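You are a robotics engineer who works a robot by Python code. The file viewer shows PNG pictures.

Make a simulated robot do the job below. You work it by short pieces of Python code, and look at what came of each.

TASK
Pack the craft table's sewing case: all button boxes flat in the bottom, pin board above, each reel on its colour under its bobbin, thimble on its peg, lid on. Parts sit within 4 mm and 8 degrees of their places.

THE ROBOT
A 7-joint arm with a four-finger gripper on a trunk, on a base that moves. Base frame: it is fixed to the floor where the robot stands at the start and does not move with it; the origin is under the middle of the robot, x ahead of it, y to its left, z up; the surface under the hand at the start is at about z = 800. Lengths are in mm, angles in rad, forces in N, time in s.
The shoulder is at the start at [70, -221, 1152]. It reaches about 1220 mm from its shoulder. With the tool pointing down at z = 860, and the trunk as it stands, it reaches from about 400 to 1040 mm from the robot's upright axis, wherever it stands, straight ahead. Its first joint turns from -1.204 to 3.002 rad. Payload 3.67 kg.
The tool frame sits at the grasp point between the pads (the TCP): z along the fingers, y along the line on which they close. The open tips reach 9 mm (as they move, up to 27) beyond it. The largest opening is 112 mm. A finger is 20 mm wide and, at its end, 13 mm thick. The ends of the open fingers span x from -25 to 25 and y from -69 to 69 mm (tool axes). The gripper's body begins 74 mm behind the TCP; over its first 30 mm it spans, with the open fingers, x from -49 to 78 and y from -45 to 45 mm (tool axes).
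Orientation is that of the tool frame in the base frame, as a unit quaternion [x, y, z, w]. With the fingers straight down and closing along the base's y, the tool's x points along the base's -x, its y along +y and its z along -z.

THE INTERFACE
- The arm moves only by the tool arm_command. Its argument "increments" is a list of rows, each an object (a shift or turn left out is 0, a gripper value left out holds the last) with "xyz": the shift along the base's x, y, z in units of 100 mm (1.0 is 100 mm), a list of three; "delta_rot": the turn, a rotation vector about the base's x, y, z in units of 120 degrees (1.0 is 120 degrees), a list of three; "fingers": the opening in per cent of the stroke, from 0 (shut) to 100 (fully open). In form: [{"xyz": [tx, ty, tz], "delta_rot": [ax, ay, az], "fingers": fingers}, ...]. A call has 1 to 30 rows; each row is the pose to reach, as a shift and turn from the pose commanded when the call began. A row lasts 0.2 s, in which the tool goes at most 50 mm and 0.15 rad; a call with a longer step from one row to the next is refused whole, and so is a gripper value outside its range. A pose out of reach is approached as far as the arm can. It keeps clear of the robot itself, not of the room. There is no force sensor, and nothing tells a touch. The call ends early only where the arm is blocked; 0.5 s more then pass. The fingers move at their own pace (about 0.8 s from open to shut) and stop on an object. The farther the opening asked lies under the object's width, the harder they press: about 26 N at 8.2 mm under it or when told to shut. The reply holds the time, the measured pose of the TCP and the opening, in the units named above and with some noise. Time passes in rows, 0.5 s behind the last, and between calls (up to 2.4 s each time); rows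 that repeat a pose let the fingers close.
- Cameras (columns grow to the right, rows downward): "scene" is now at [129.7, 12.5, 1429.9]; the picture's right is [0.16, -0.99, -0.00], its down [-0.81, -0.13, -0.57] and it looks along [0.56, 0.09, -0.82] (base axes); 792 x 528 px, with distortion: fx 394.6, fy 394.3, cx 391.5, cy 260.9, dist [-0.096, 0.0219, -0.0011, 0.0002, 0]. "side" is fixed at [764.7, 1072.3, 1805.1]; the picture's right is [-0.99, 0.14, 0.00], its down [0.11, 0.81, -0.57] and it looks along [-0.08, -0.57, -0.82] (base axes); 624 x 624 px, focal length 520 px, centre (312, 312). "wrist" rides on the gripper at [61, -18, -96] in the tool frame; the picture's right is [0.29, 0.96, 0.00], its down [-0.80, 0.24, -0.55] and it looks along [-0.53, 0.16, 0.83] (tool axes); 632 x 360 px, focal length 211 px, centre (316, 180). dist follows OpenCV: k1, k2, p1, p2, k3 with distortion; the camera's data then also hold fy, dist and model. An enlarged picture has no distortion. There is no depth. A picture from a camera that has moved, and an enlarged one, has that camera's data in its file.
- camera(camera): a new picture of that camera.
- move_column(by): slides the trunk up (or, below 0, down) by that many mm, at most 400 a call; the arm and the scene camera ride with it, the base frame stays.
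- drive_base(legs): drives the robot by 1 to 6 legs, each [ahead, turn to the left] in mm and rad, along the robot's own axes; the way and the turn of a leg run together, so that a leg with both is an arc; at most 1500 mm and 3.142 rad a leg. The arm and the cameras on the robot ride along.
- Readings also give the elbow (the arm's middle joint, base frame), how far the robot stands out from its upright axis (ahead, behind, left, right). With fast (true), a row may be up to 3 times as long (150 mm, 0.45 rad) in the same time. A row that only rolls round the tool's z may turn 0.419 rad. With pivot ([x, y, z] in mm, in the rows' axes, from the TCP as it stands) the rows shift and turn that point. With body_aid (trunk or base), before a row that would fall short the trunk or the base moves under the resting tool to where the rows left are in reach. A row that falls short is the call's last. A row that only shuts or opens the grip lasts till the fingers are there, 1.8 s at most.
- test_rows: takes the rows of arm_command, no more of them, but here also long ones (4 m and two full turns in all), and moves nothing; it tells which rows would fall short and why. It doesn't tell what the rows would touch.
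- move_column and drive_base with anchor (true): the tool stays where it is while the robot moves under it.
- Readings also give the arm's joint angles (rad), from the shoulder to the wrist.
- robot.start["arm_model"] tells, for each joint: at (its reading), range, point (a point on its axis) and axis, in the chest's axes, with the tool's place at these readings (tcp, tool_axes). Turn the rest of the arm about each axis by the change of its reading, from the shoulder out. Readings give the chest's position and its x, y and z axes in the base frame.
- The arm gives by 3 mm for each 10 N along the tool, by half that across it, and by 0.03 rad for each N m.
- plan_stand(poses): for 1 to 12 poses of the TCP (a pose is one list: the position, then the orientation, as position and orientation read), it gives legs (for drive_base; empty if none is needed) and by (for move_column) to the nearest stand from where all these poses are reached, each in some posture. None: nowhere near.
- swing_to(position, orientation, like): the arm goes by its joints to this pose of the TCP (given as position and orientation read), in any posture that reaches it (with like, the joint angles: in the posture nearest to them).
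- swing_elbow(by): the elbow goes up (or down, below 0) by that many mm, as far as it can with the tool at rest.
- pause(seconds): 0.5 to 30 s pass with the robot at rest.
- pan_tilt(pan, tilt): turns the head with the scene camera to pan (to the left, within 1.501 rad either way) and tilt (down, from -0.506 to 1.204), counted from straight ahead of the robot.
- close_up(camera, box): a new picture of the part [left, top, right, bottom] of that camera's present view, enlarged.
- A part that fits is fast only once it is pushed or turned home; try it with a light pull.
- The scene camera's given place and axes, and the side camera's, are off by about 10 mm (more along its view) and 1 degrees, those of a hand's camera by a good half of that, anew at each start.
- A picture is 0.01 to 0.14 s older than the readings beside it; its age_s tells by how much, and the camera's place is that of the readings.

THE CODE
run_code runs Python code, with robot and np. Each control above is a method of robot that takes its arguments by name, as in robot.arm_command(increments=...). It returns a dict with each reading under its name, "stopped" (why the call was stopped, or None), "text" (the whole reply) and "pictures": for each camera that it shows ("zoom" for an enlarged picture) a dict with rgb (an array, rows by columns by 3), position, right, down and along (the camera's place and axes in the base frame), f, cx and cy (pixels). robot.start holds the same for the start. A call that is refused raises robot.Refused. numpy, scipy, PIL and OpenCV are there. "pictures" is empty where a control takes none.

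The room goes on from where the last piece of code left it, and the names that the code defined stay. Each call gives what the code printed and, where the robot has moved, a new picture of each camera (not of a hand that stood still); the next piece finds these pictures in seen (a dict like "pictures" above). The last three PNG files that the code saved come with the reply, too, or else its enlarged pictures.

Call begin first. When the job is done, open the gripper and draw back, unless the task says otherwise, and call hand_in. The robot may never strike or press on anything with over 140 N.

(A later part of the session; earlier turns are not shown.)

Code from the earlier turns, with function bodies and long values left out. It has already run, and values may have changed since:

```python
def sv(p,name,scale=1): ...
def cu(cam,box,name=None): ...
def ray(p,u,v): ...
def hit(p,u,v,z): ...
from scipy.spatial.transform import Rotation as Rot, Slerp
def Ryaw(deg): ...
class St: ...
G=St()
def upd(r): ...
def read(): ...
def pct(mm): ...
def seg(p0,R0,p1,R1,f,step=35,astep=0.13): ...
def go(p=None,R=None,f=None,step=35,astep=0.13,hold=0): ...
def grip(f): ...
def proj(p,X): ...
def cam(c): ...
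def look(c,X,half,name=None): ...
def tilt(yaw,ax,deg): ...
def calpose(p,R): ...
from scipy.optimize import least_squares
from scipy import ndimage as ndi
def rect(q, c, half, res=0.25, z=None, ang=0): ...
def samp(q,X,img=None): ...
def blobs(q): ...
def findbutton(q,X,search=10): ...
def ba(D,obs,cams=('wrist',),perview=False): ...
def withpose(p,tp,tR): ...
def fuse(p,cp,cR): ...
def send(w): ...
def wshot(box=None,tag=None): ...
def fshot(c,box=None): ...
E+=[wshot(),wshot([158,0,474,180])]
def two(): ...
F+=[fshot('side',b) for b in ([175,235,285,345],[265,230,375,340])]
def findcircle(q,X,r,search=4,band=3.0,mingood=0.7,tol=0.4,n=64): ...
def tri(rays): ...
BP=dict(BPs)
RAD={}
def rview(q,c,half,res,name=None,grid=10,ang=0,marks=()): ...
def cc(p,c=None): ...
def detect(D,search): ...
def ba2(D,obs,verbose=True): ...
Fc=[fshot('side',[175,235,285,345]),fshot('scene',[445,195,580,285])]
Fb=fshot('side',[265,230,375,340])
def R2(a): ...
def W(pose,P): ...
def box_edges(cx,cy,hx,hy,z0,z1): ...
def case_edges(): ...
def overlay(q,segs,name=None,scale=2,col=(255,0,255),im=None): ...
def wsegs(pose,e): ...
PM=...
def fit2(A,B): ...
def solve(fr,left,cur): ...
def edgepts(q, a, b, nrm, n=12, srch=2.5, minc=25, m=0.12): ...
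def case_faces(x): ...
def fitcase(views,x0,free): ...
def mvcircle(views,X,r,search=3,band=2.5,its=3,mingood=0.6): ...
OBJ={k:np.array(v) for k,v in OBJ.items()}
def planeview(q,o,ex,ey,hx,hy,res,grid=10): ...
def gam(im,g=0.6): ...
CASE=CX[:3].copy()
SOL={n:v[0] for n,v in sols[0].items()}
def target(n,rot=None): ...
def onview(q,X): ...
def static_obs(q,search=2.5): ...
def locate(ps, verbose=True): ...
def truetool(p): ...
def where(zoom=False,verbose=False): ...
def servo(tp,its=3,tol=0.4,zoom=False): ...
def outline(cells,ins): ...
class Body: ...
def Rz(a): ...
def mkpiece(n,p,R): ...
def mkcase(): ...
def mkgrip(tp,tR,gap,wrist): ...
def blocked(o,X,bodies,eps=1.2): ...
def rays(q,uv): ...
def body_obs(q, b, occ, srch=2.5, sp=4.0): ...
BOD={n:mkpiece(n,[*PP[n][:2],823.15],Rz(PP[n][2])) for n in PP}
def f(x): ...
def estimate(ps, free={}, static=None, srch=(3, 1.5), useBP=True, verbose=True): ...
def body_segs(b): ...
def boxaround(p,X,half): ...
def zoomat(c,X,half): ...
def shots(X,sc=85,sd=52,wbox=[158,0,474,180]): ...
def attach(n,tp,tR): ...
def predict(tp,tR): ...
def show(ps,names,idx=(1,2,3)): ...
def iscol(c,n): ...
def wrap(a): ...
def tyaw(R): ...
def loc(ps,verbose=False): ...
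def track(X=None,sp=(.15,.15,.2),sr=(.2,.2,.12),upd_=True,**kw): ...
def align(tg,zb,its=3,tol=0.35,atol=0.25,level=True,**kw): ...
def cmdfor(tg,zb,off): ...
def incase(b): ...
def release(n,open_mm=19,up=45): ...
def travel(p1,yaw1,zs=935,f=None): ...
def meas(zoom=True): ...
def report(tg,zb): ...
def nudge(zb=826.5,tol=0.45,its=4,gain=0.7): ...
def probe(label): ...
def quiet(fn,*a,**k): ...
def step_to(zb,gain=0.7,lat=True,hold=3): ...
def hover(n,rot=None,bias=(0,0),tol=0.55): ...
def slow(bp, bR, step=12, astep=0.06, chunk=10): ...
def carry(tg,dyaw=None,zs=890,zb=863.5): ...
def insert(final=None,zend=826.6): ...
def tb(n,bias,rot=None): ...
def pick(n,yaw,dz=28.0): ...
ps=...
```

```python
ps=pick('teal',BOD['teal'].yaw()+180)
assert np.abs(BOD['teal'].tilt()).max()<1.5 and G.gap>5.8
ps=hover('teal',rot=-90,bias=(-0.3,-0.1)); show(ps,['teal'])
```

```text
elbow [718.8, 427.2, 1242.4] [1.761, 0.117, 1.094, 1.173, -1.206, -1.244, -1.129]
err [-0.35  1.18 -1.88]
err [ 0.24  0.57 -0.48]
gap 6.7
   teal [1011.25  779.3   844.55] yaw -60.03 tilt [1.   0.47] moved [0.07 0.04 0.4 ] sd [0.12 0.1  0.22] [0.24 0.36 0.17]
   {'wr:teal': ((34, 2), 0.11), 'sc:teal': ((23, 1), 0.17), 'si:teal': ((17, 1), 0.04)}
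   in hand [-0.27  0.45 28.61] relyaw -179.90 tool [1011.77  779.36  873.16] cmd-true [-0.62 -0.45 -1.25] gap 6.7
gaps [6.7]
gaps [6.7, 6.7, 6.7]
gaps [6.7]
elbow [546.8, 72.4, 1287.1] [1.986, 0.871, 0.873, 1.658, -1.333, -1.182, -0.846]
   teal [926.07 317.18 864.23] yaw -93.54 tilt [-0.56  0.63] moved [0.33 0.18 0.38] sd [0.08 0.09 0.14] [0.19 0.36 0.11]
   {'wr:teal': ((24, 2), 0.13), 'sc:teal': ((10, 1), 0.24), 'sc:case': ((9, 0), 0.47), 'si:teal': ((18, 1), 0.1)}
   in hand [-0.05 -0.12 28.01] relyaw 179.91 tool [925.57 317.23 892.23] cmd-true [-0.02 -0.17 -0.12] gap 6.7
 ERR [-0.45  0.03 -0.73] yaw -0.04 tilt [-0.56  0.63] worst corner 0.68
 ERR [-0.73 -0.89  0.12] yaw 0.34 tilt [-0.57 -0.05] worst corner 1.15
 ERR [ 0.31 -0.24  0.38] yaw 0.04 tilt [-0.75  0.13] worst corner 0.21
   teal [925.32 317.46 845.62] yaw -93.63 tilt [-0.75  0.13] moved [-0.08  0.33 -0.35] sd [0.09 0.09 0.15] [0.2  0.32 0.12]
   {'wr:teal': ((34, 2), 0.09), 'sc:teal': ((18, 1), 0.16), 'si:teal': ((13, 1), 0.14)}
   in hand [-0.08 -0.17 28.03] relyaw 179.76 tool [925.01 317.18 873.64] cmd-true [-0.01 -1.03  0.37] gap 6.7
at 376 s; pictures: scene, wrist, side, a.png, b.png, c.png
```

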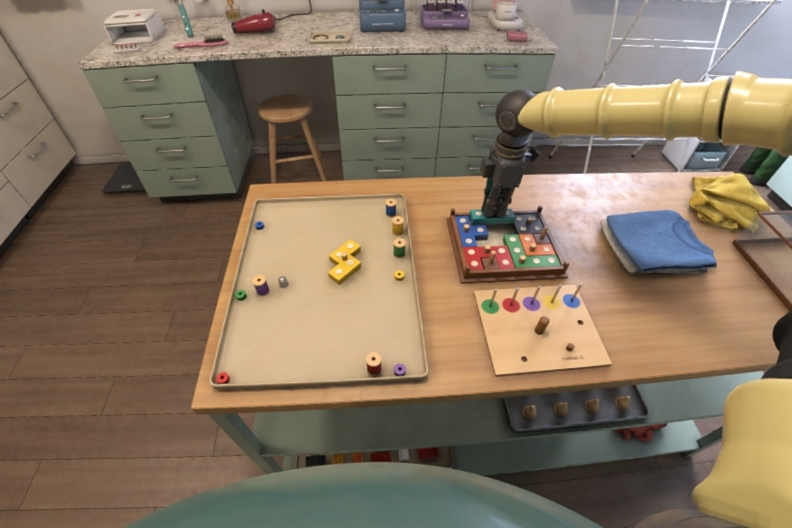

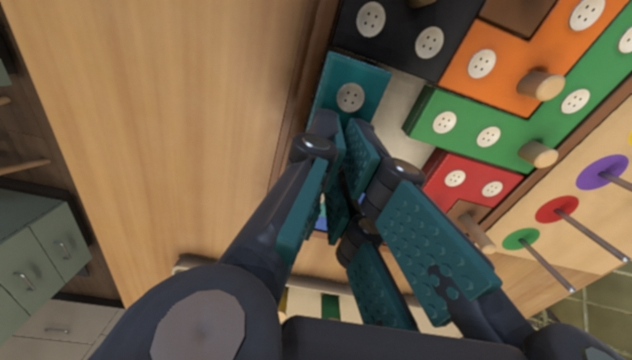

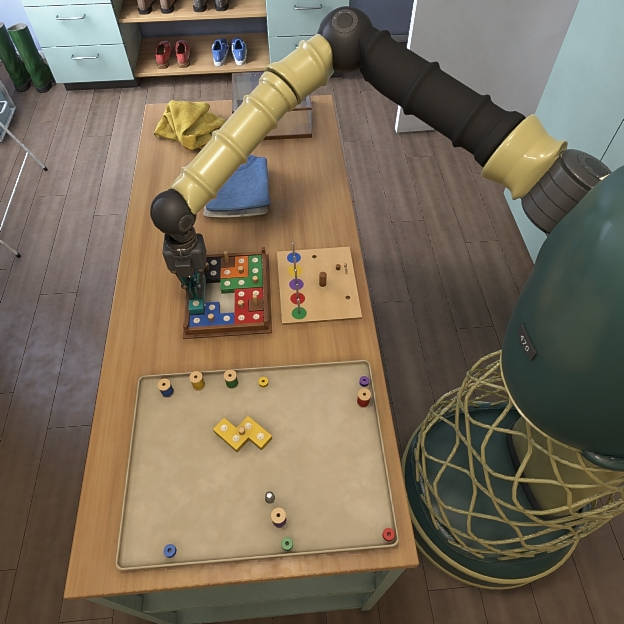

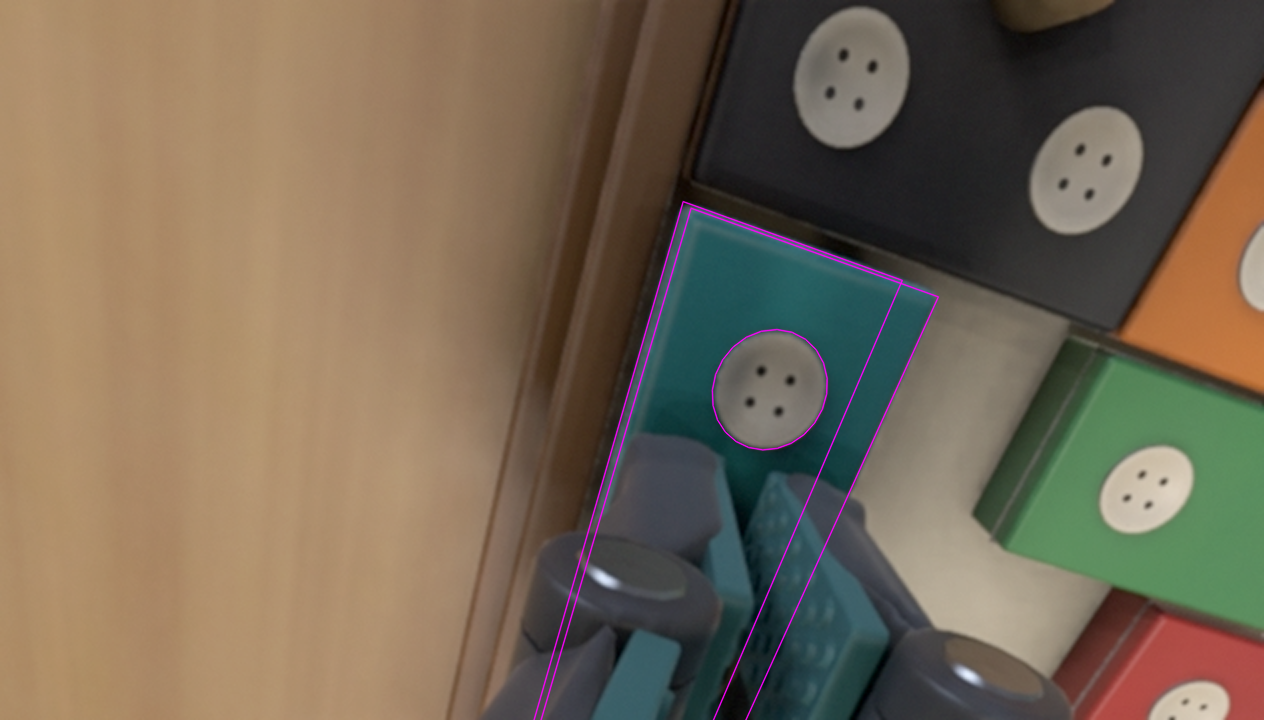

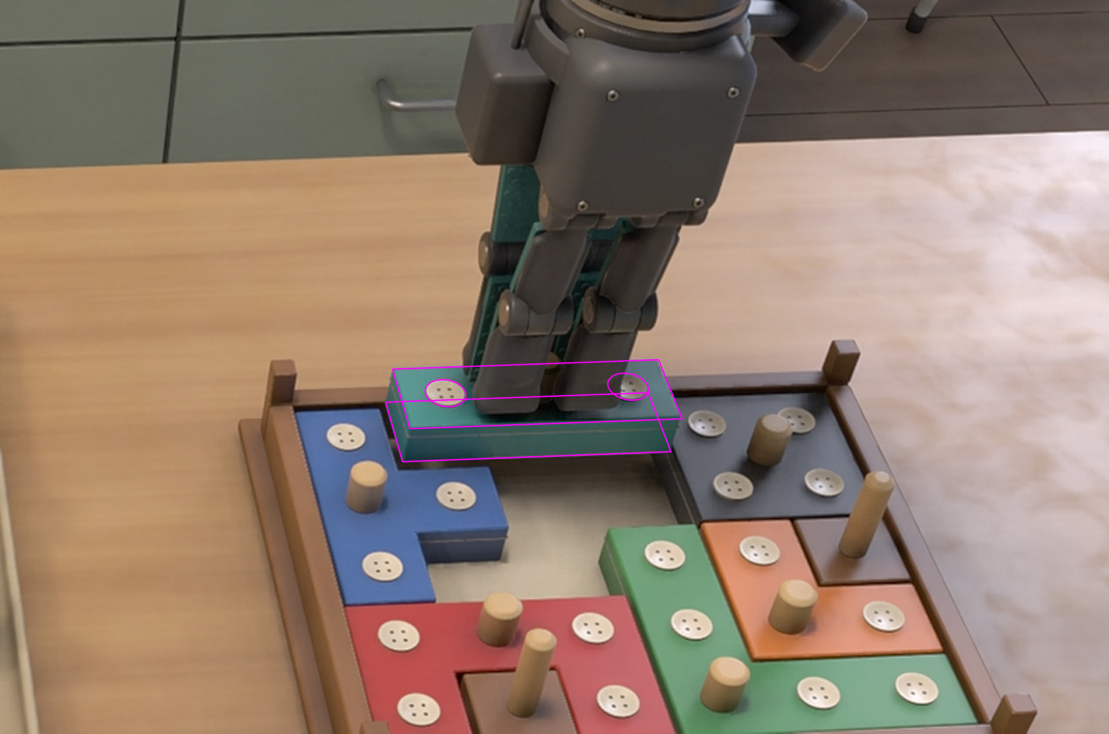

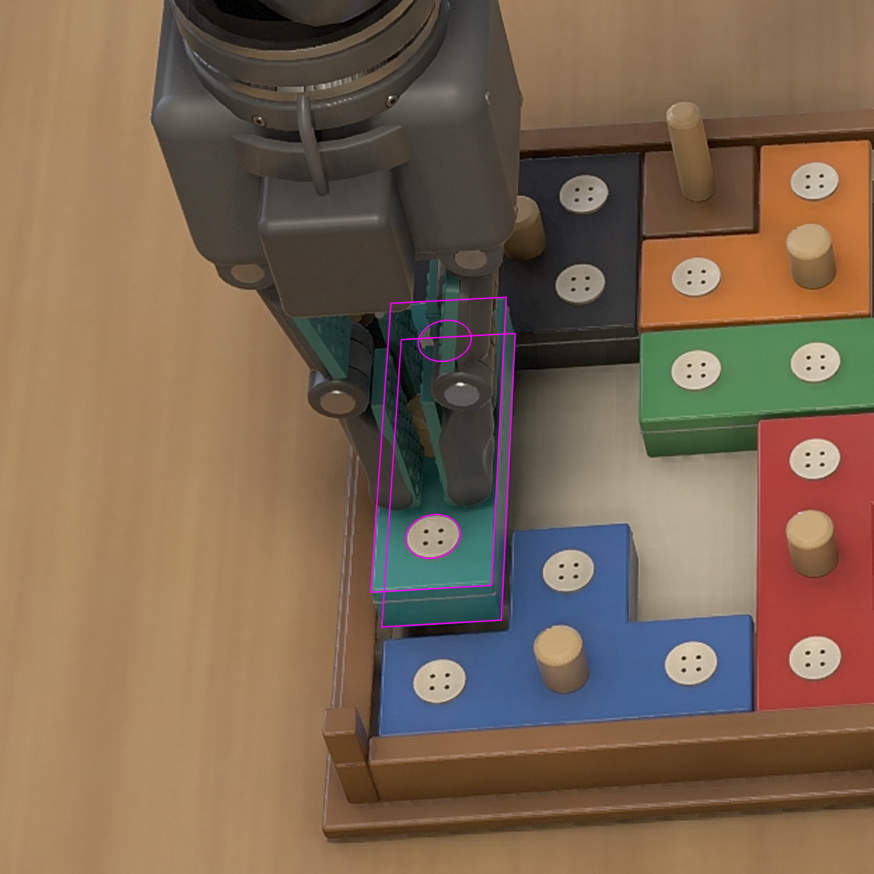

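```python
print('tool tilt',np.degrees(G.cR.apply([0,0,-1])[:2]))
G.lev=1.3
def step_to(zb,gain=0.7,lat=True,hold=3):
    b=BOD[G.held]; e=np.r_[G.tg[:2],zb]-b.p; a=wrap(G.tg[2]-b.yaw()); e[:2]*=gain
    if abs(e[2])<1.5: e[2]*=gain
    dR=Rz(a*0.7)
    if np.abs(b.tilt()).max()>G.lev: dR=Rz(G.tg[2])*b.R.inv()
    arm=G.tp-b.p; p=G.cp+e+dR.apply(arm)-arm; R=dR*G.cR
    if e[2]<-2.5: w_=seg(G.cp,G.cR,np.r_[p[:2],G.cp[2]],R,G.f)+seg(np.r_[p[:2],G.cp[2]],R,p,R,G.f,3)
    else: w_=seg(G.cp,G.cR,p,R,G.f,3)
    send(w_+[w_[-1]]*hold); ps=quiet(track,sp=(.3,.3,.4),sr=(.25,.25,.3)); return report(G.tg,zb)
ps=insert(tb('teal',(0.3,0),-90))
if G.ok:
    for i in range(3):
        e=R2(-CASE[2])@(G.tg[:2]-BOD['teal'].p[:2])
        if abs(e[0])<0.55: break
        step_to(826.6,0.6)
    ps=release('teal')
show(ps,['teal'],idx=(2,3))
```

```text
tool tilt [-0.45 -0.37]
 ERR [ 0.13 -0.12 -0.71] yaw -0.10 tilt [-0.75  0.08] worst corner 0.20
 ERR [ 0.4  -0.06  0.64] yaw -0.12 tilt [-0.7  -0.02] worst corner 0.28
 ERR [-0.26  0.54 -0.51] yaw -0.09 tilt [-0.66 -0.1 ] worst corner 0.59
 ERR [-0.13  0.41  0.2 ] yaw -0.12 tilt [-0.71 -0.05] worst corner 0.49
   teal [926.36 316.87 826.4 ] yaw -93.46 tilt [-0.71 -0.05] moved [-0.13  0.22  0.03] sd [0.09 0.1  0.15] [0.17 0.24 0.13]
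   {'wr:teal': ((20, 2), 0.08), 'sc:teal': ((12, 1), 0.1), 'si:teal': ((6, 1), 0.19)}
   in hand [-0.12 -0.01 27.78] relyaw -179.96 tool [926.22 316.52 854.18] cmd-true [-0.46 -0.22  0.24] gap 6.7

   teal [926.43 317.03 825.71] yaw -93.34 tilt [-0.69  0.33] moved [ 0.07  0.16 -0.68] sd [0.08 0.1  0.15] [0.19 0.42 0.12]
   {'wr:teal': ((30, 2), 0.05), 'sc:teal': ((4, 2), 0.06), 'si:teal': ((5, 1), 0.15)}
teal in case [ 68.52  16.76 825.71 -89.76] want (68, 17, 90)
at 386 s; pictures: scene, wrist, side, a.png, b.png
```

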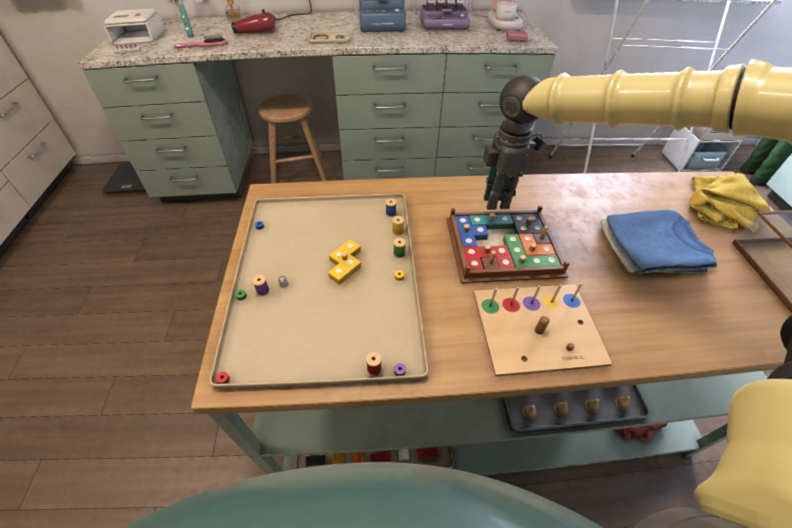

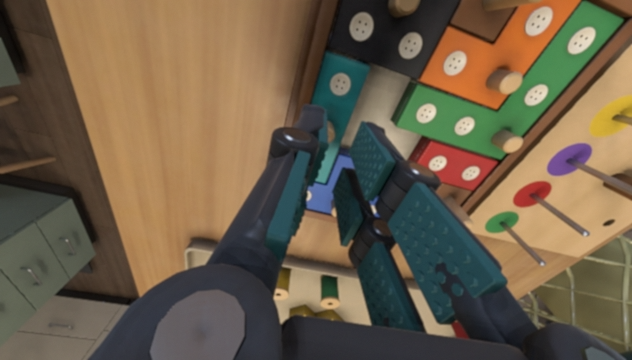

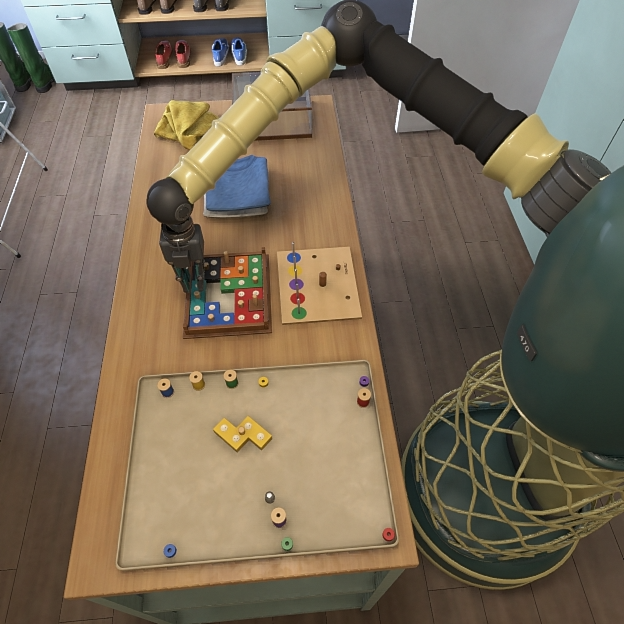

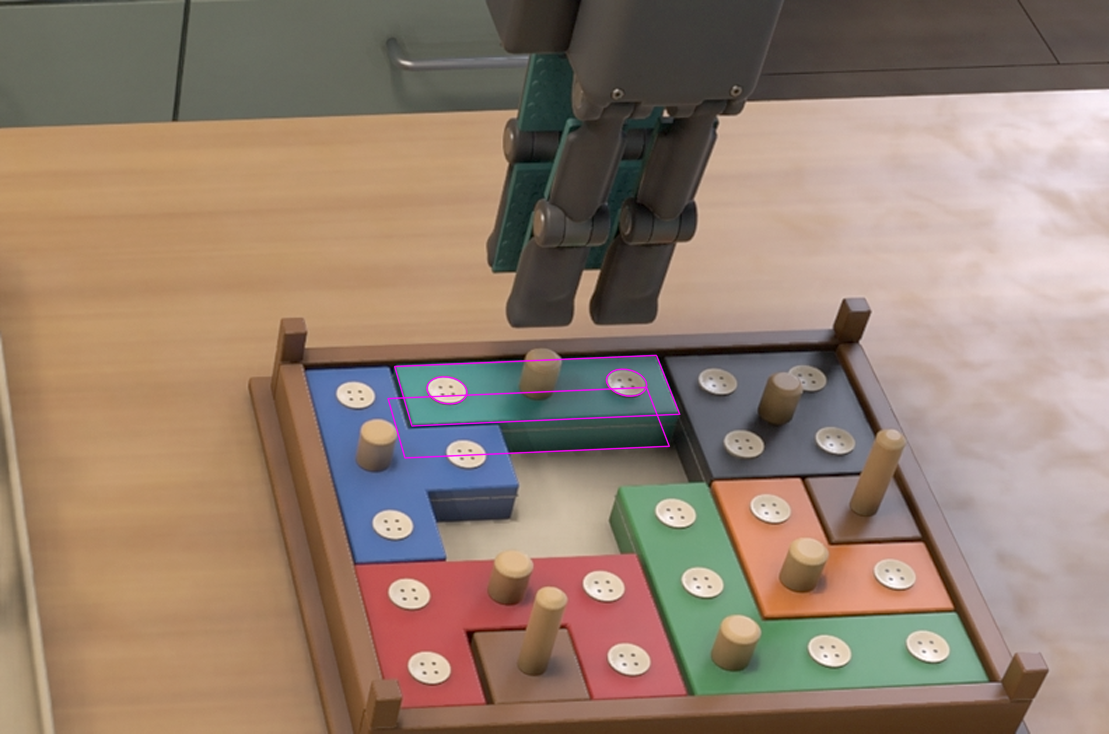

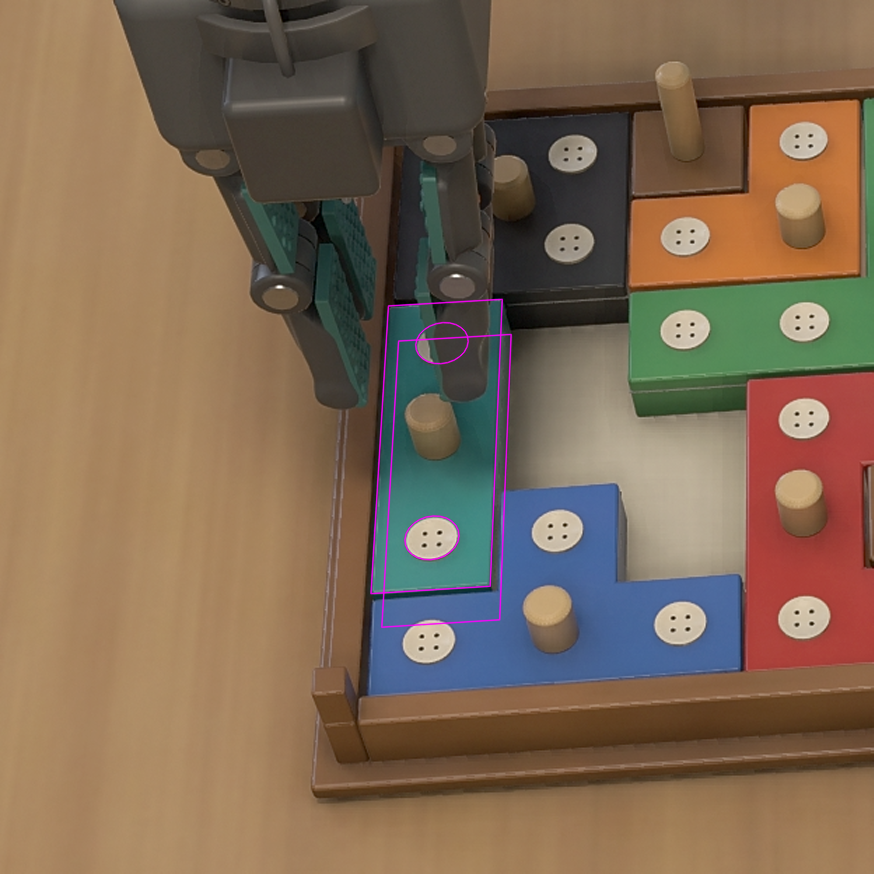

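```python
for n in ('teal','blue','red','orange','green','black'):
    b=BOD[n]; b.R=Rz(b.yaw())
ps=pick('yellow',BOD['yellow'].yaw()+90,dz=28.5)
assert np.abs(BOD['yellow'].tilt()).max()<1.5 and G.gap>5.8
ps=hover('yellow',bias=(-0.1,-0.15)); show(ps,['yellow'])
```

```text
elbow [675.5, 263.8, 1296.4] [1.883, 0.433, 1.037, 1.801, -1.367, -1.129, -1.037]
err [ 0.21  0.01 -0.42]
gap 6.8
   yellow [845.48 667.1  844.82] yaw 41.74 tilt [-0.09 -0.2 ] moved [-0.01  0.09 -0.06] sd [0.09 0.16 0.35] [0.34 0.25 0.1 ]
   {'wr:yellow': ((40, 2), 0.09), 'sc:yellow': ((29, 1), 0.14), 'si:yellow': ((37, 1), 0.02)}
   in hand [-0.15  0.13 28.93] relyaw -90.08 tool [845.63 667.06 873.75] cmd-true [-0.34 -0.72 -0.58] gap 6.8
gaps [6.8]
gaps [6.8, 6.8]
gaps [6.8]
elbow [519.0, 52.2, 1285.5] [2.026, 0.932, 0.853, 1.787, -1.37, -1.196, -0.775]
   yellow [875.77 320.39 863.38] yaw -3.80 tilt [0.76 0.62] moved [ 0.05  0.09 -0.23] sd [0.06 0.08 0.12] [0.18 0.3  0.09]
   {'wr:yellow': ((38, 2), 0.2), 'sc:yellow': ((8, 1), 0.21), 'si:yellow': ((24, 1), 0.18)}
   in hand [-0.16  0.07 29.09] relyaw -90.18 tool [875.99 320.32 892.47] cmd-true [-0.89 -0.07 -0.04] gap 6.8
 ERR [-0.85 -0.05  0.12] yaw 0.22 tilt [0.76 0.62] worst corner 0.80
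 ERR [ 0.21 -0.15 -0.38] yaw 0.28 tilt [0.65 0.57] worst corner 0.66
 ERR [ 0.11  0.07 -0.14] yaw -0.20 tilt [0.59 0.64] worst corner 0.46
   yellow [874.81 320.27 846.14] yaw -3.38 tilt [0.59 0.64] moved [-0.04  0.05  0.12] sd [0.06 0.07 0.13] [0.17 0.21 0.09]
   {'wr:yellow': ((43, 2), 0.3), 'sc:yellow': ((3, 1), 0.11), 'si:yellow': ((24, 1), 0.16)}
   in hand [-0.14 -0.02 28.91] relyaw -90.30 tool [874.94 320.24 875.06] cmd-true [-0.28 -0.13 -0.39] gap 6.8
at 413 s; pictures: scene, wrist, side, a.png, b.png, c.png
```

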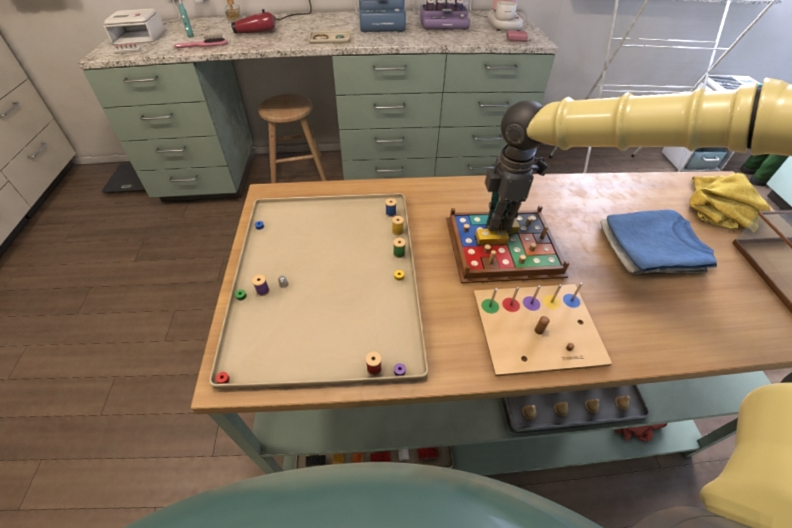

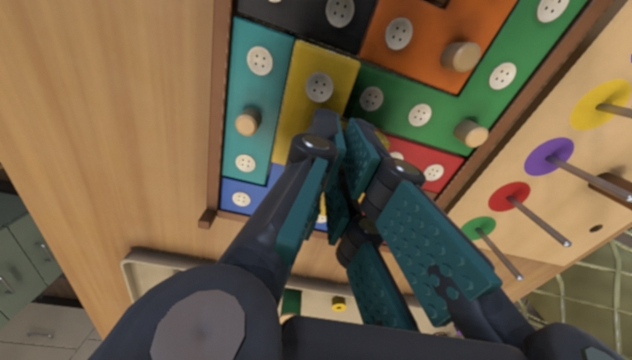

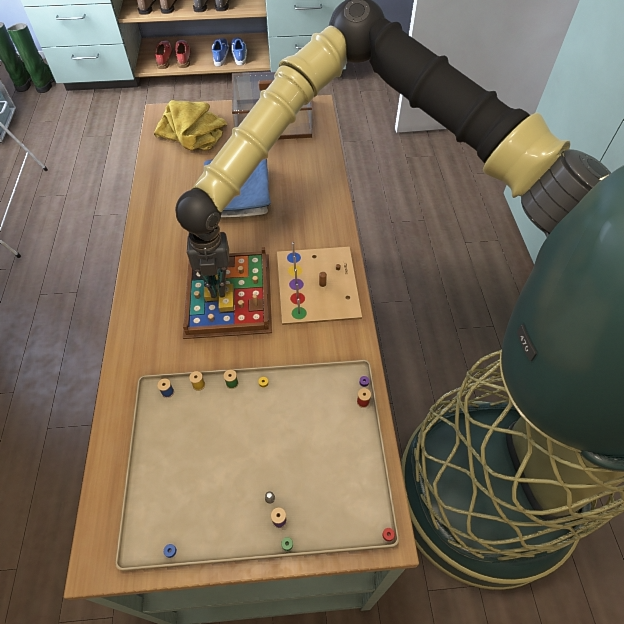

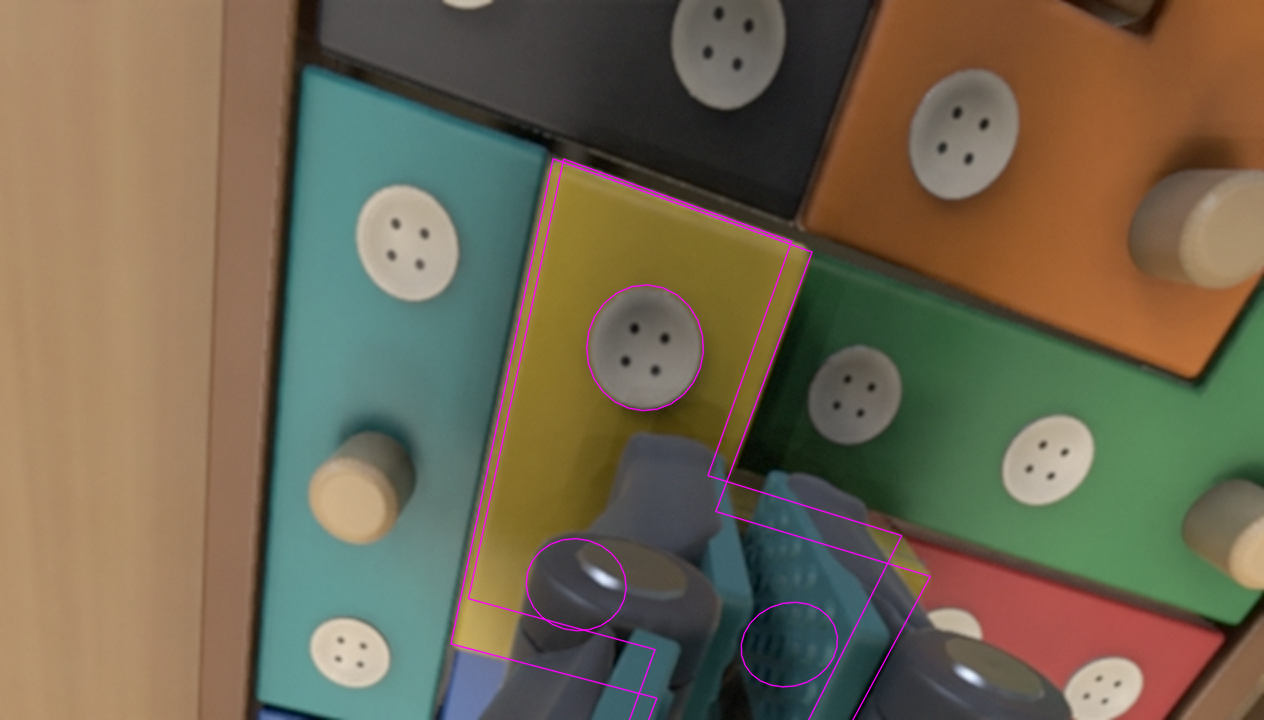

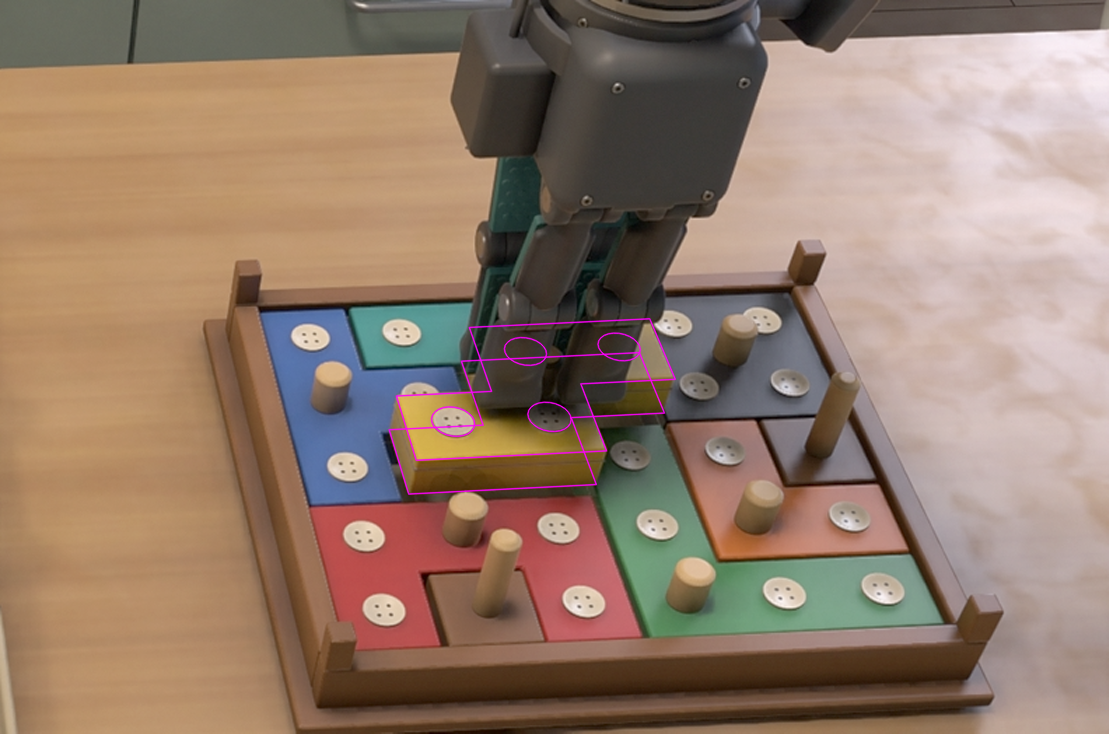

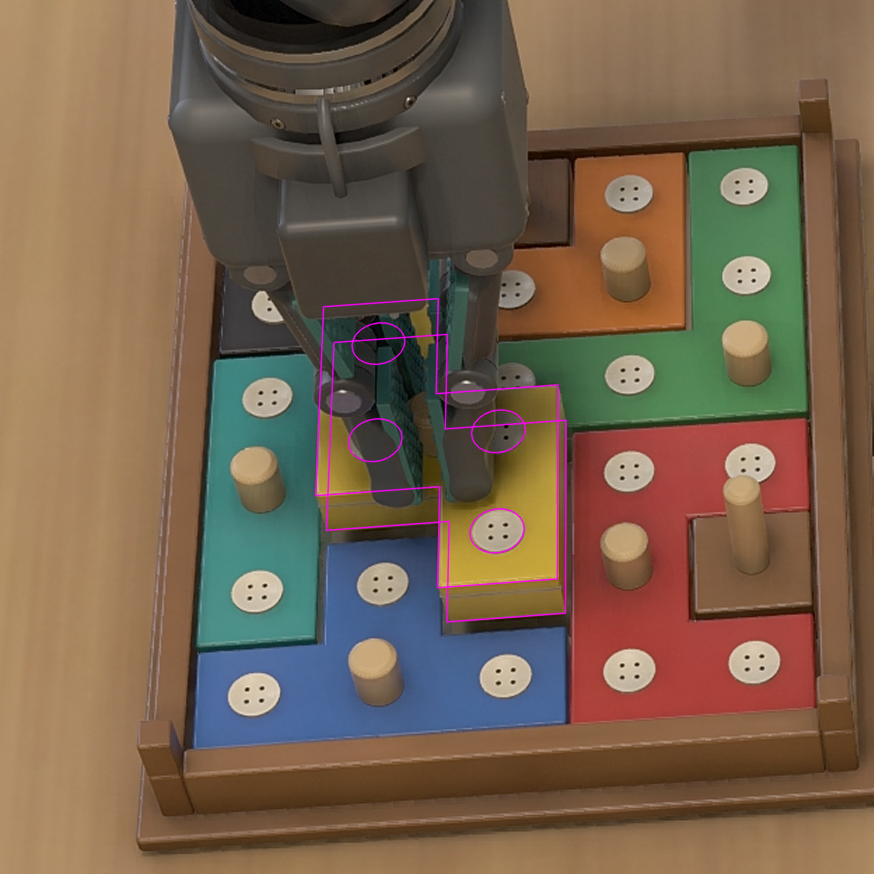

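```python
step_to(844,0.5)
ps=insert()
if G.ok:
    ps=release('yellow')
    go([780,560,1000],Ryaw(60),hold=2)
    go([700,520,1120],Ryaw(20),hold=2)
    ps=[wshot(),zoomat('scene',[857,305,826],70),zoomat('side',[857,305,826],52)]
    estimate(ps,{n:((.5,.5,.5),(.3,.3,.5)) for n in PM},verbose=False)
    for n in PM: print(n,incase(BOD[n]),SOL[n],BOD[n].tilt())
    sv(ps[1],'a.png',1.5); sv(ps[2],'b.png',1.5)
else: show(ps,['yellow'])
```

```text
ERR [ 0.38  0.06 -0.59] yaw -0.23 tilt [0.61 0.6 ] worst corner 0.76
 ERR [0.89 0.62 0.57] yaw 0.28 tilt [0.67 0.51] worst corner 1.30
 ERR [ 0.65 -0.35 -0.32] yaw -0.27 tilt [0.51 0.56] worst corner 1.06
 ERR [-0.93  0.38 -0.19] yaw 0.20 tilt [0.5  0.47] worst corner 0.97
 ERR [-0.79 -0.29  0.25] yaw 0.16 tilt [0.43 0.29] worst corner 0.78
   yellow [875.71 320.63 826.35] yaw -3.74 tilt [0.43 0.29] moved [-0.04  0.07 -0.08] sd [0.06 0.08 0.15] [0.17 0.23 0.09]
   {'wr:yellow': ((32, 2), 0.1), 'sc:yellow': ((4, 1), 0.16), 'si:yellow': ((12, 1), 0.08)}
   in hand [-0.17  0.03 29.02] relyaw -90.17 tool [875.9  320.51 855.37] cmd-true [-0.64 -0.04 -0.78] gap 6.8

   yellow [875.47 320.49 825.58] yaw -3.43 tilt [0.16 0.07] moved [-0.24 -0.15 -0.77] sd [0.05 0.07 0.11] [0.18 0.26 0.09]
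   {'wr:yellow': ((43, 4), 0.11), 'sc:yellow': ((8, 2), 0.22), 'si:yellow': ((18, 3), 0.07)}
yellow in case [ 17.44  17.03 825.58   0.15] want (17, 17, 0)
teal [ 68.48  17.03 825.69 -89.7 ] (68, 17, 90) [-0.1 -0. ]
blue [ 33.6   85.38 825.65 -89.78] (34, 85, 270) [-0.05  0.05]
red [-34.21  51.75 825.73 -89.95] (-34, 51, 270) [-0.    0.05]
yellow [ 17.41  17.25 825.69   0.24] (17, 17, 0) [0.03 0.07]
orange [-33.83 -51.06 825.7  179.61] (-34, -51, 180) [-0.01 -0.05]
green [-68.3  -17.06 825.72   0.25] (-68, -17, 0) [-0.04  0.05]
black [ 50.6  -68.51 825.66  -0.04] (51, -68, 0) [-0.01  0.02]
at 429 s; pictures: scene, wrist, side, a.png, b.png
```

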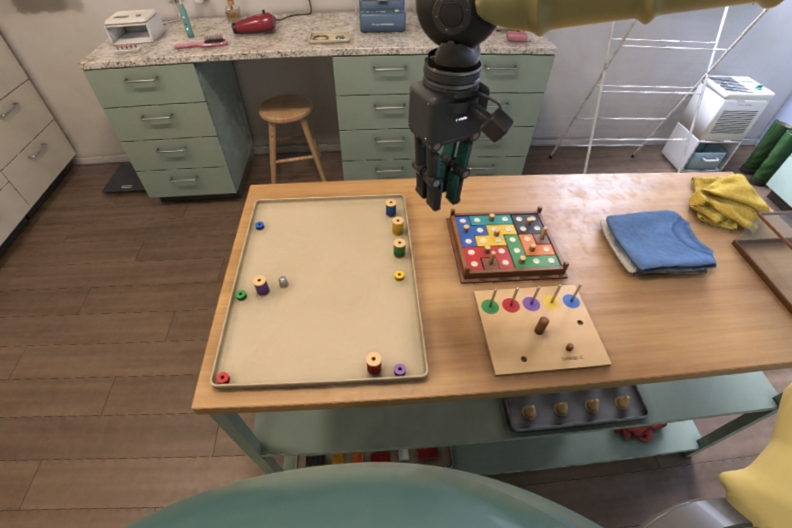

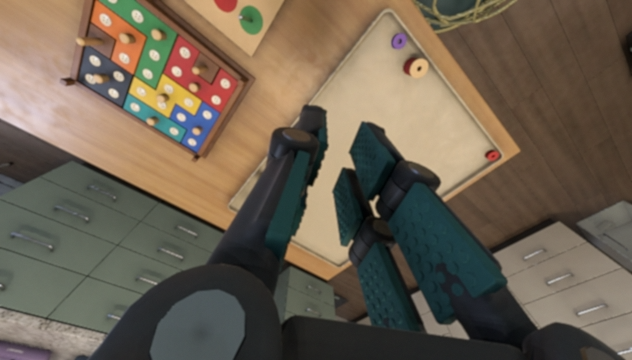

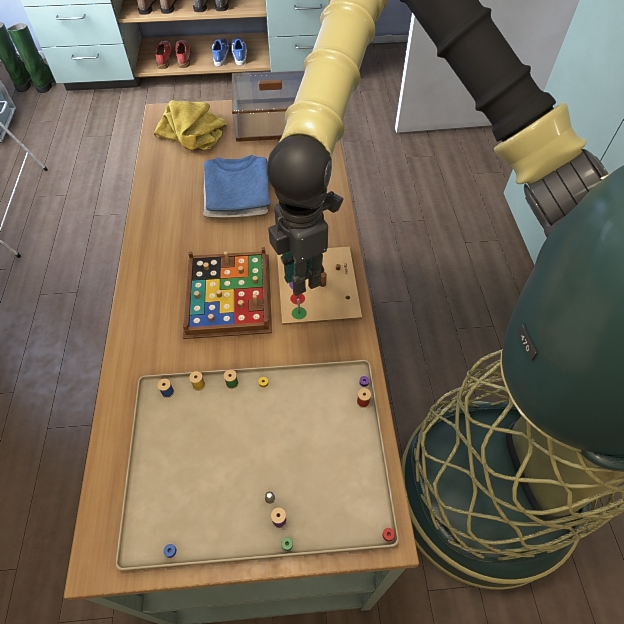

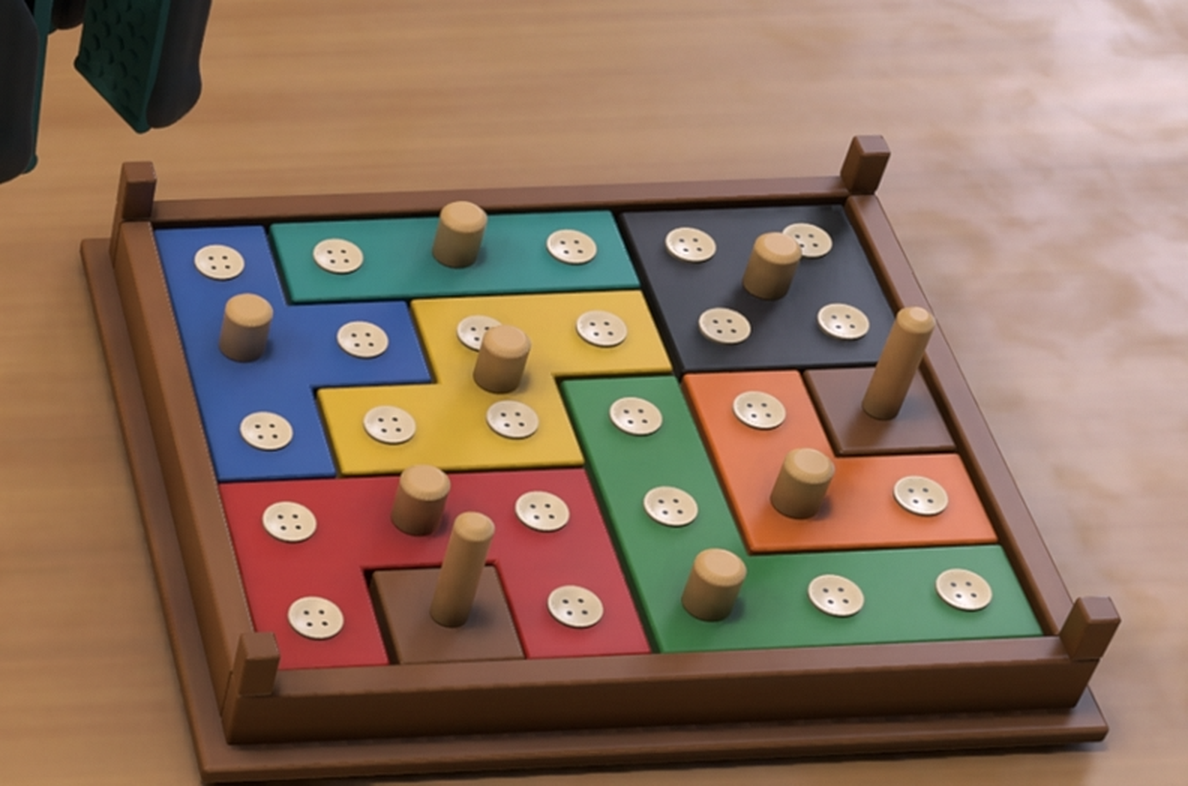

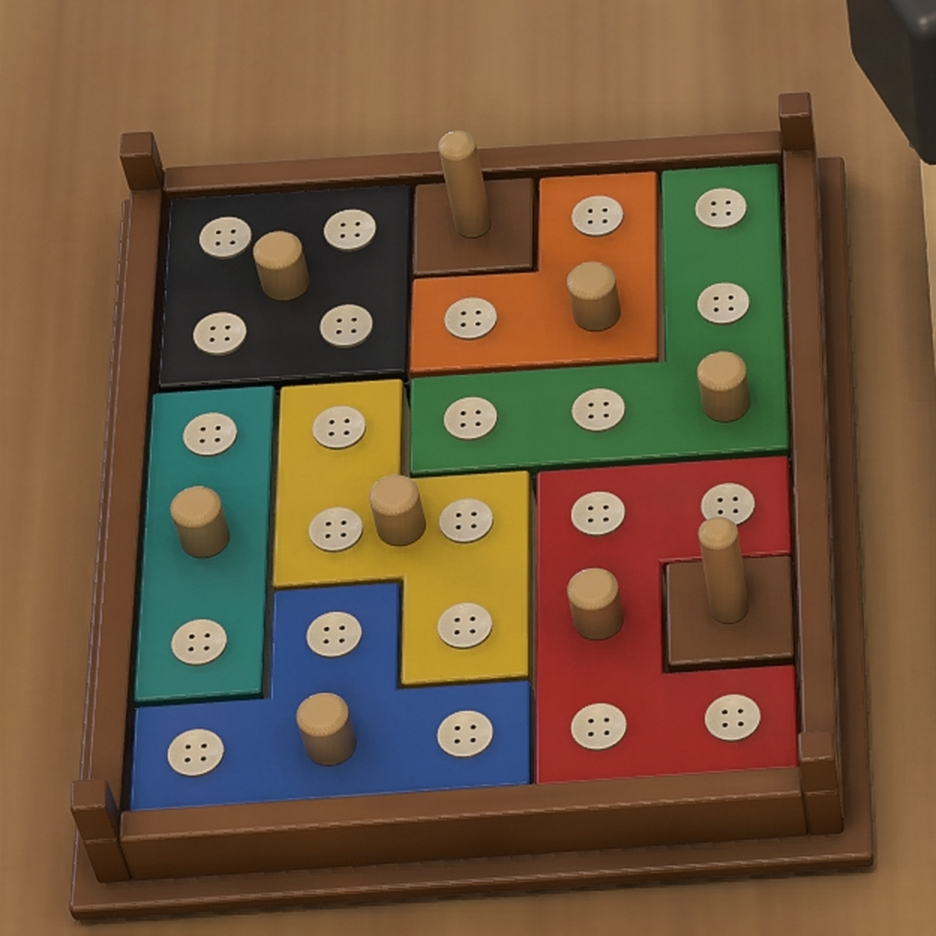

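```python
def edge_scan(q,P,N,dv,srch,minc=14):
    ss=np.arange(-srch-.6,srch+.61,0.1); out=[]
    v=np.mean([samp(q,P[:,None]+ss[None,:,None]*N+dv*k) for k in(-.7,0,.7)],0)
    for i in range(len(P)):
        if np.isnan(v[i]).any(): continue
        g=np.linalg.norm(ndi.gaussian_filter1d(v[i],2.0,axis=0,order=1,mode='nearest'),axis=1); j=g[6:-6].argmax()+6
        if j<=6 or j>=len(ss)-7: continue
        if np.linalg.norm(v[i,j-6:j-3].mean(0)-v[i,j+4:j+7].mean(0))<minc: continue
        out.append((i,ss[j]))
    return out
_body_obs=body_obs
def body_obs(q,b,occ,srch=2.5,sp=4.0):
    Eo,Co=_body_obs(q,b,occ,srch,sp); o=q['position']; H,W_=q['rgb'].shape[:2]
    for ci,(c,r,z0,z1) in enumerate(getattr(b,'cyls',[])):
        ol=b.R.inv().apply(o-b.p); d=ol[:2]-c; L=np.linalg.norm(d)
        if L<r+12: continue
        d=d/L; t=np.array([-d[1],d[0]]); k=r/L; pair=[]
        for sg in(-1,1):
            nr=d*k+sg*t*np.sqrt(1-k*k); a=np.r_[c+r*nr,z0]; c2=np.r_[c+r*nr,z1]
            n=max(3,int((z1-z0)/2.5)); P=b.w(a+np.outer(np.linspace(0,1,n),c2-a)); N=b.R.apply([*nr,0])
            ok=(P-o)@q['along']>25
            if not ok.all(): continue
            uv=proj(q,P); ok&=(uv[:,0]>8)&(uv[:,0]<W_-8)&(uv[:,1]>8)&(uv[:,1]<H-8)
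            oth=[x for x in occ if x is not b]
            ok&=~blocked(o,P+N*1.8,occ,r+2)&~blocked(o,P-N*1.0,oth,r+2)
            if not ok.any(): continue
            P=P[ok]
            pair+=[(proj(q,P[i]+s_*N)[0],a,c2,('cyl',ci,sg)) for i,s_ in edge_scan(q,P,N,b.R.apply([0,0,1]),min(srch,r*0.7))]
        Eo+=pair
    return Eo,Co
def mvcyl(views,c,r,z0,z1,srch=1.6):
    c=np.array(c,float)
    for it in range(2):
        b=Body('c',[*c,0],Rot.identity()); b.cyls=[(np.zeros(2),r,z0,z1)]; O=[]
        for q,occ in views:
            for uv,a,c2,k in body_obs(q,b,occ,srch)[0]: o,d=ray(q,*uv); O.append((o[:2],d[:2]/np.linalg.norm(d[:2]),q['cam']))
        o=np.array([x[0] for x in O]); d=np.array([x[1] for x in O])
        s=least_squares(lambda x:np.abs((x[0]-o[:,0])*d[:,1]-(x[1]-o[:,1])*d[:,0])-x[2],[*c,r],loss='cauchy',f_scale=0.15); c=s.x[:2]; r=s.x[2]
    return s.x,len(O),round(float(np.median(np.abs(s.fun))),2)
VW=[(cc(p),[mkgrip(*truetool(p),0,True)] if p['cam']=='wrist' else []) for p in E[1::2]+[Fc[0],Fb,F[5],F[6]]]
for c in ((0,-85),(-68,51)):
    w=W(CASE,[(*c,0)])[0,:2]; print('peg',w,mvcyl(VW,w,4.7,835,855))
LB={'h1':(0,-85),'h2':(-68,51),'db':(52,-86),'dy':(52,-43),'dp':(52,0),'dr':(52,43),'dg':(52,86)}
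BRD,e=fit2(list(LB.values()),[BP[k][:2] for k in LB]); print(BRD,e)
tl=lambda X:R2(-BRD[2])@(np.array(X[:2])-BRD[:2])
for k in LB: print(k,tl(BP[k]))
for k in ('db','dy','dp','dr','dg'):
    x=mvcyl(VW,BP[k][:2],2.5,835,858,1.2); print('pin',k,tl(x[0]),x)
x=mvcyl(VW,[627.3,309.4],8.5,815,842,2); print('handle',tl(x[0]),x)
x=mvcyl(VW,[582.1,266.8],5.7,809,817,2); print('tpeg',tl(x[0]),x)
def fitrect(pose,hx,hy,z0,z1,views):
    x=np.array([0,0,hx,hy,z0,z1],float)
    for it in range(2):
        b=Body('r',[*pose[:2],0],Rz(pose[2])); b.col='any'; b.faces=rectfaces(*x); O=[]
        for q,occ in views:
            for uv,a,c,(fi,fr) in body_obs(q,b,occ+([BOD['case']] if hx>100 else []),1.8)[0]:
                o,d=ray(q,*uv); O.append((fi,fr,b.R.inv().apply(o-b.p),b.R.inv().apply(d)))
        def f(y):
            Fs=rectfaces(*y); e=[]
            for fi,fr,o,d in O:
                a,c,nr,z0,z1=Fs[fi]; z=z0 if fr else z1; e.append(((o+d*(z-o[2])/d[2])[:2]-a)@nr)
            return np.array(e)
        s=least_squares(f,x,loss='cauchy',f_scale=0.3); x=s.x
    return x,len(O),np.median(np.abs(s.fun))
def rectfaces(cx,cy,hx,hy,z0,z1):
    c=np.array([(hx,-hy),(hx,hy),(-hx,hy),(-hx,-hy)])+[cx,cy]; N=np.array([(1,0),(0,1),(-1,0),(0,-1)],float)
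    return [(c[i],c[(i+1)%4],N[i],z0,z1) for i in range(4)]
print('board',fitrect(BRD,93.5,110.5,800,807,VW))
print('plate',fitrect(CASE,101.3,118.3,800.5,807,VW))
```

```text
peg [851.69 219.75] (array([851.57, 220.12,   5.07]), 78, 0.18)
peg [792.32 359.73] (array([792.45, 359.64,   4.93]), 123, 0.19)
[638.7  302.87  -2.9 ] 0.13555021192019012
h1 [  0.07 -84.95]
h2 [-67.86  50.97]
db [ 51.97 -85.98]
dy [ 51.93 -42.97]
dp [51.96  0.01]
dr [51.97 42.97]
dg [51.96 85.95]
pin db [ 51.92 -85.91] (array([686.21, 214.44,   2.63]), 126, 0.09)
pin dy [ 51.91 -42.95] (array([688.37, 257.35,   2.61]), 128, 0.01)
pin dp [51.97 -0.  ] (array([690.6 , 300.24,   2.6 ]), 135, 0.1)
pin dr [51.95 42.96] (array([692.75, 343.14,   2.61]), 145, 0.1)
pin dg [51.97 85.91] (array([694.95, 386.04,   2.59]), 152, 0.09)
handle [-11.96   4.89] (array([627.01, 308.35,   8.87]), 146, 0.09)
tpeg [-54.93 -40.01] (array([581.82, 265.68,   5.92]), 15, 0.05)
board (array([ -0.03,  -0.09,  93.43, 110.51, 799.31, 806.79]), 1097, np.float64(0.09817269487950853))
plate (array([ -0.49,  -0.29, 100.91, 118.  , 798.19, 806.29]), 763, np.float64(0.13151032869841117))
at 429 s; pictures: none, as the robot has not moved
```

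```python
bd=Body('board',[*BRD[:2],807.0],Rz(BRD[2])); bd.col='any'; bd.faces=rectfaces(0,-0.05,93.45,110.5,-7.65,-0.2)
PINS={'blue':(51.95,-85.95),'yellow':(51.95,-42.97),'purple':(51.95,0),'red':(51.95,42.97),'green':(51.95,85.93)}
bd.circles=[(np.array([*v,0.2]),18,'c') for v in PINS.values()]+[(np.array([0.05,-84.95,-.15]),6,'c'),(np.array([-67.9,50.97,-.15]),6,'c')]
bd.cyls=[(np.array(v),2.6,25,51) for v in PINS.values()]+[(np.array([-11.96,4.9]),8.87,6,35)]
bd.solids=[((0,0,-3.8),(93,110,3.3)),((-12,5,20),(8,8,20))]
BOD['board']=bd
pl_=Body('plate',[*CASE[:2],0],Rz(CASE[2])); pl_.col='any'; pl_.faces=rectfaces(-0.49,-0.29,100.91,118,798.19,806.29)
pl_.cyls=[(np.array([0,-84.7]),5.0,835,856),(np.array([-67.9,50.95]),5.0,835,856)]
BOD['plate']=pl_
BP.clear(); RAD.clear()
for k,X in OBJ.items():
    if k.startswith('reel'): BP[k]=np.array([*X[:2],841.35]); RAD[k]=13.45
    if k.startswith('bob'): BP[k]=np.array([*X[:2],815.0]); RAD[k]=10.35
HB=np.array([-11.96,4.9,0])
hxy=bd.w(HB)[:2]
travel(np.r_[hxy,885],BRD[2],zs=960,f=30); o=[meas()]
go(np.r_[hxy,855]+o[0],step=8,hold=3); o.append(meas())
go(np.r_[hxy,841]+o[1],step=5,hold=3); meas(); e=np.r_[hxy,841]-G.tp; print(e)
for i in range(3):
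    if np.abs(e[:2]).max()>0.6: go(G.cp+0.7*e,hold=3); meas(); e=np.r_[hxy,841]-G.tp; print(e)
ps=shots(bd.p,sc=95,sd=58); loc(ps[:3],True); show(ps,['board'])
```

```text
elbow [345.0, -47.9, 1260.4] [2.426, 1.285, 0.489, 2.368, -1.592, -1.248, 1.026]
[-0.3   1.32 -0.21]
[ 0.26 -0.29  0.21]
   {}
at 437 s; pictures: scene, wrist, side, a.png, b.png, c.png
```

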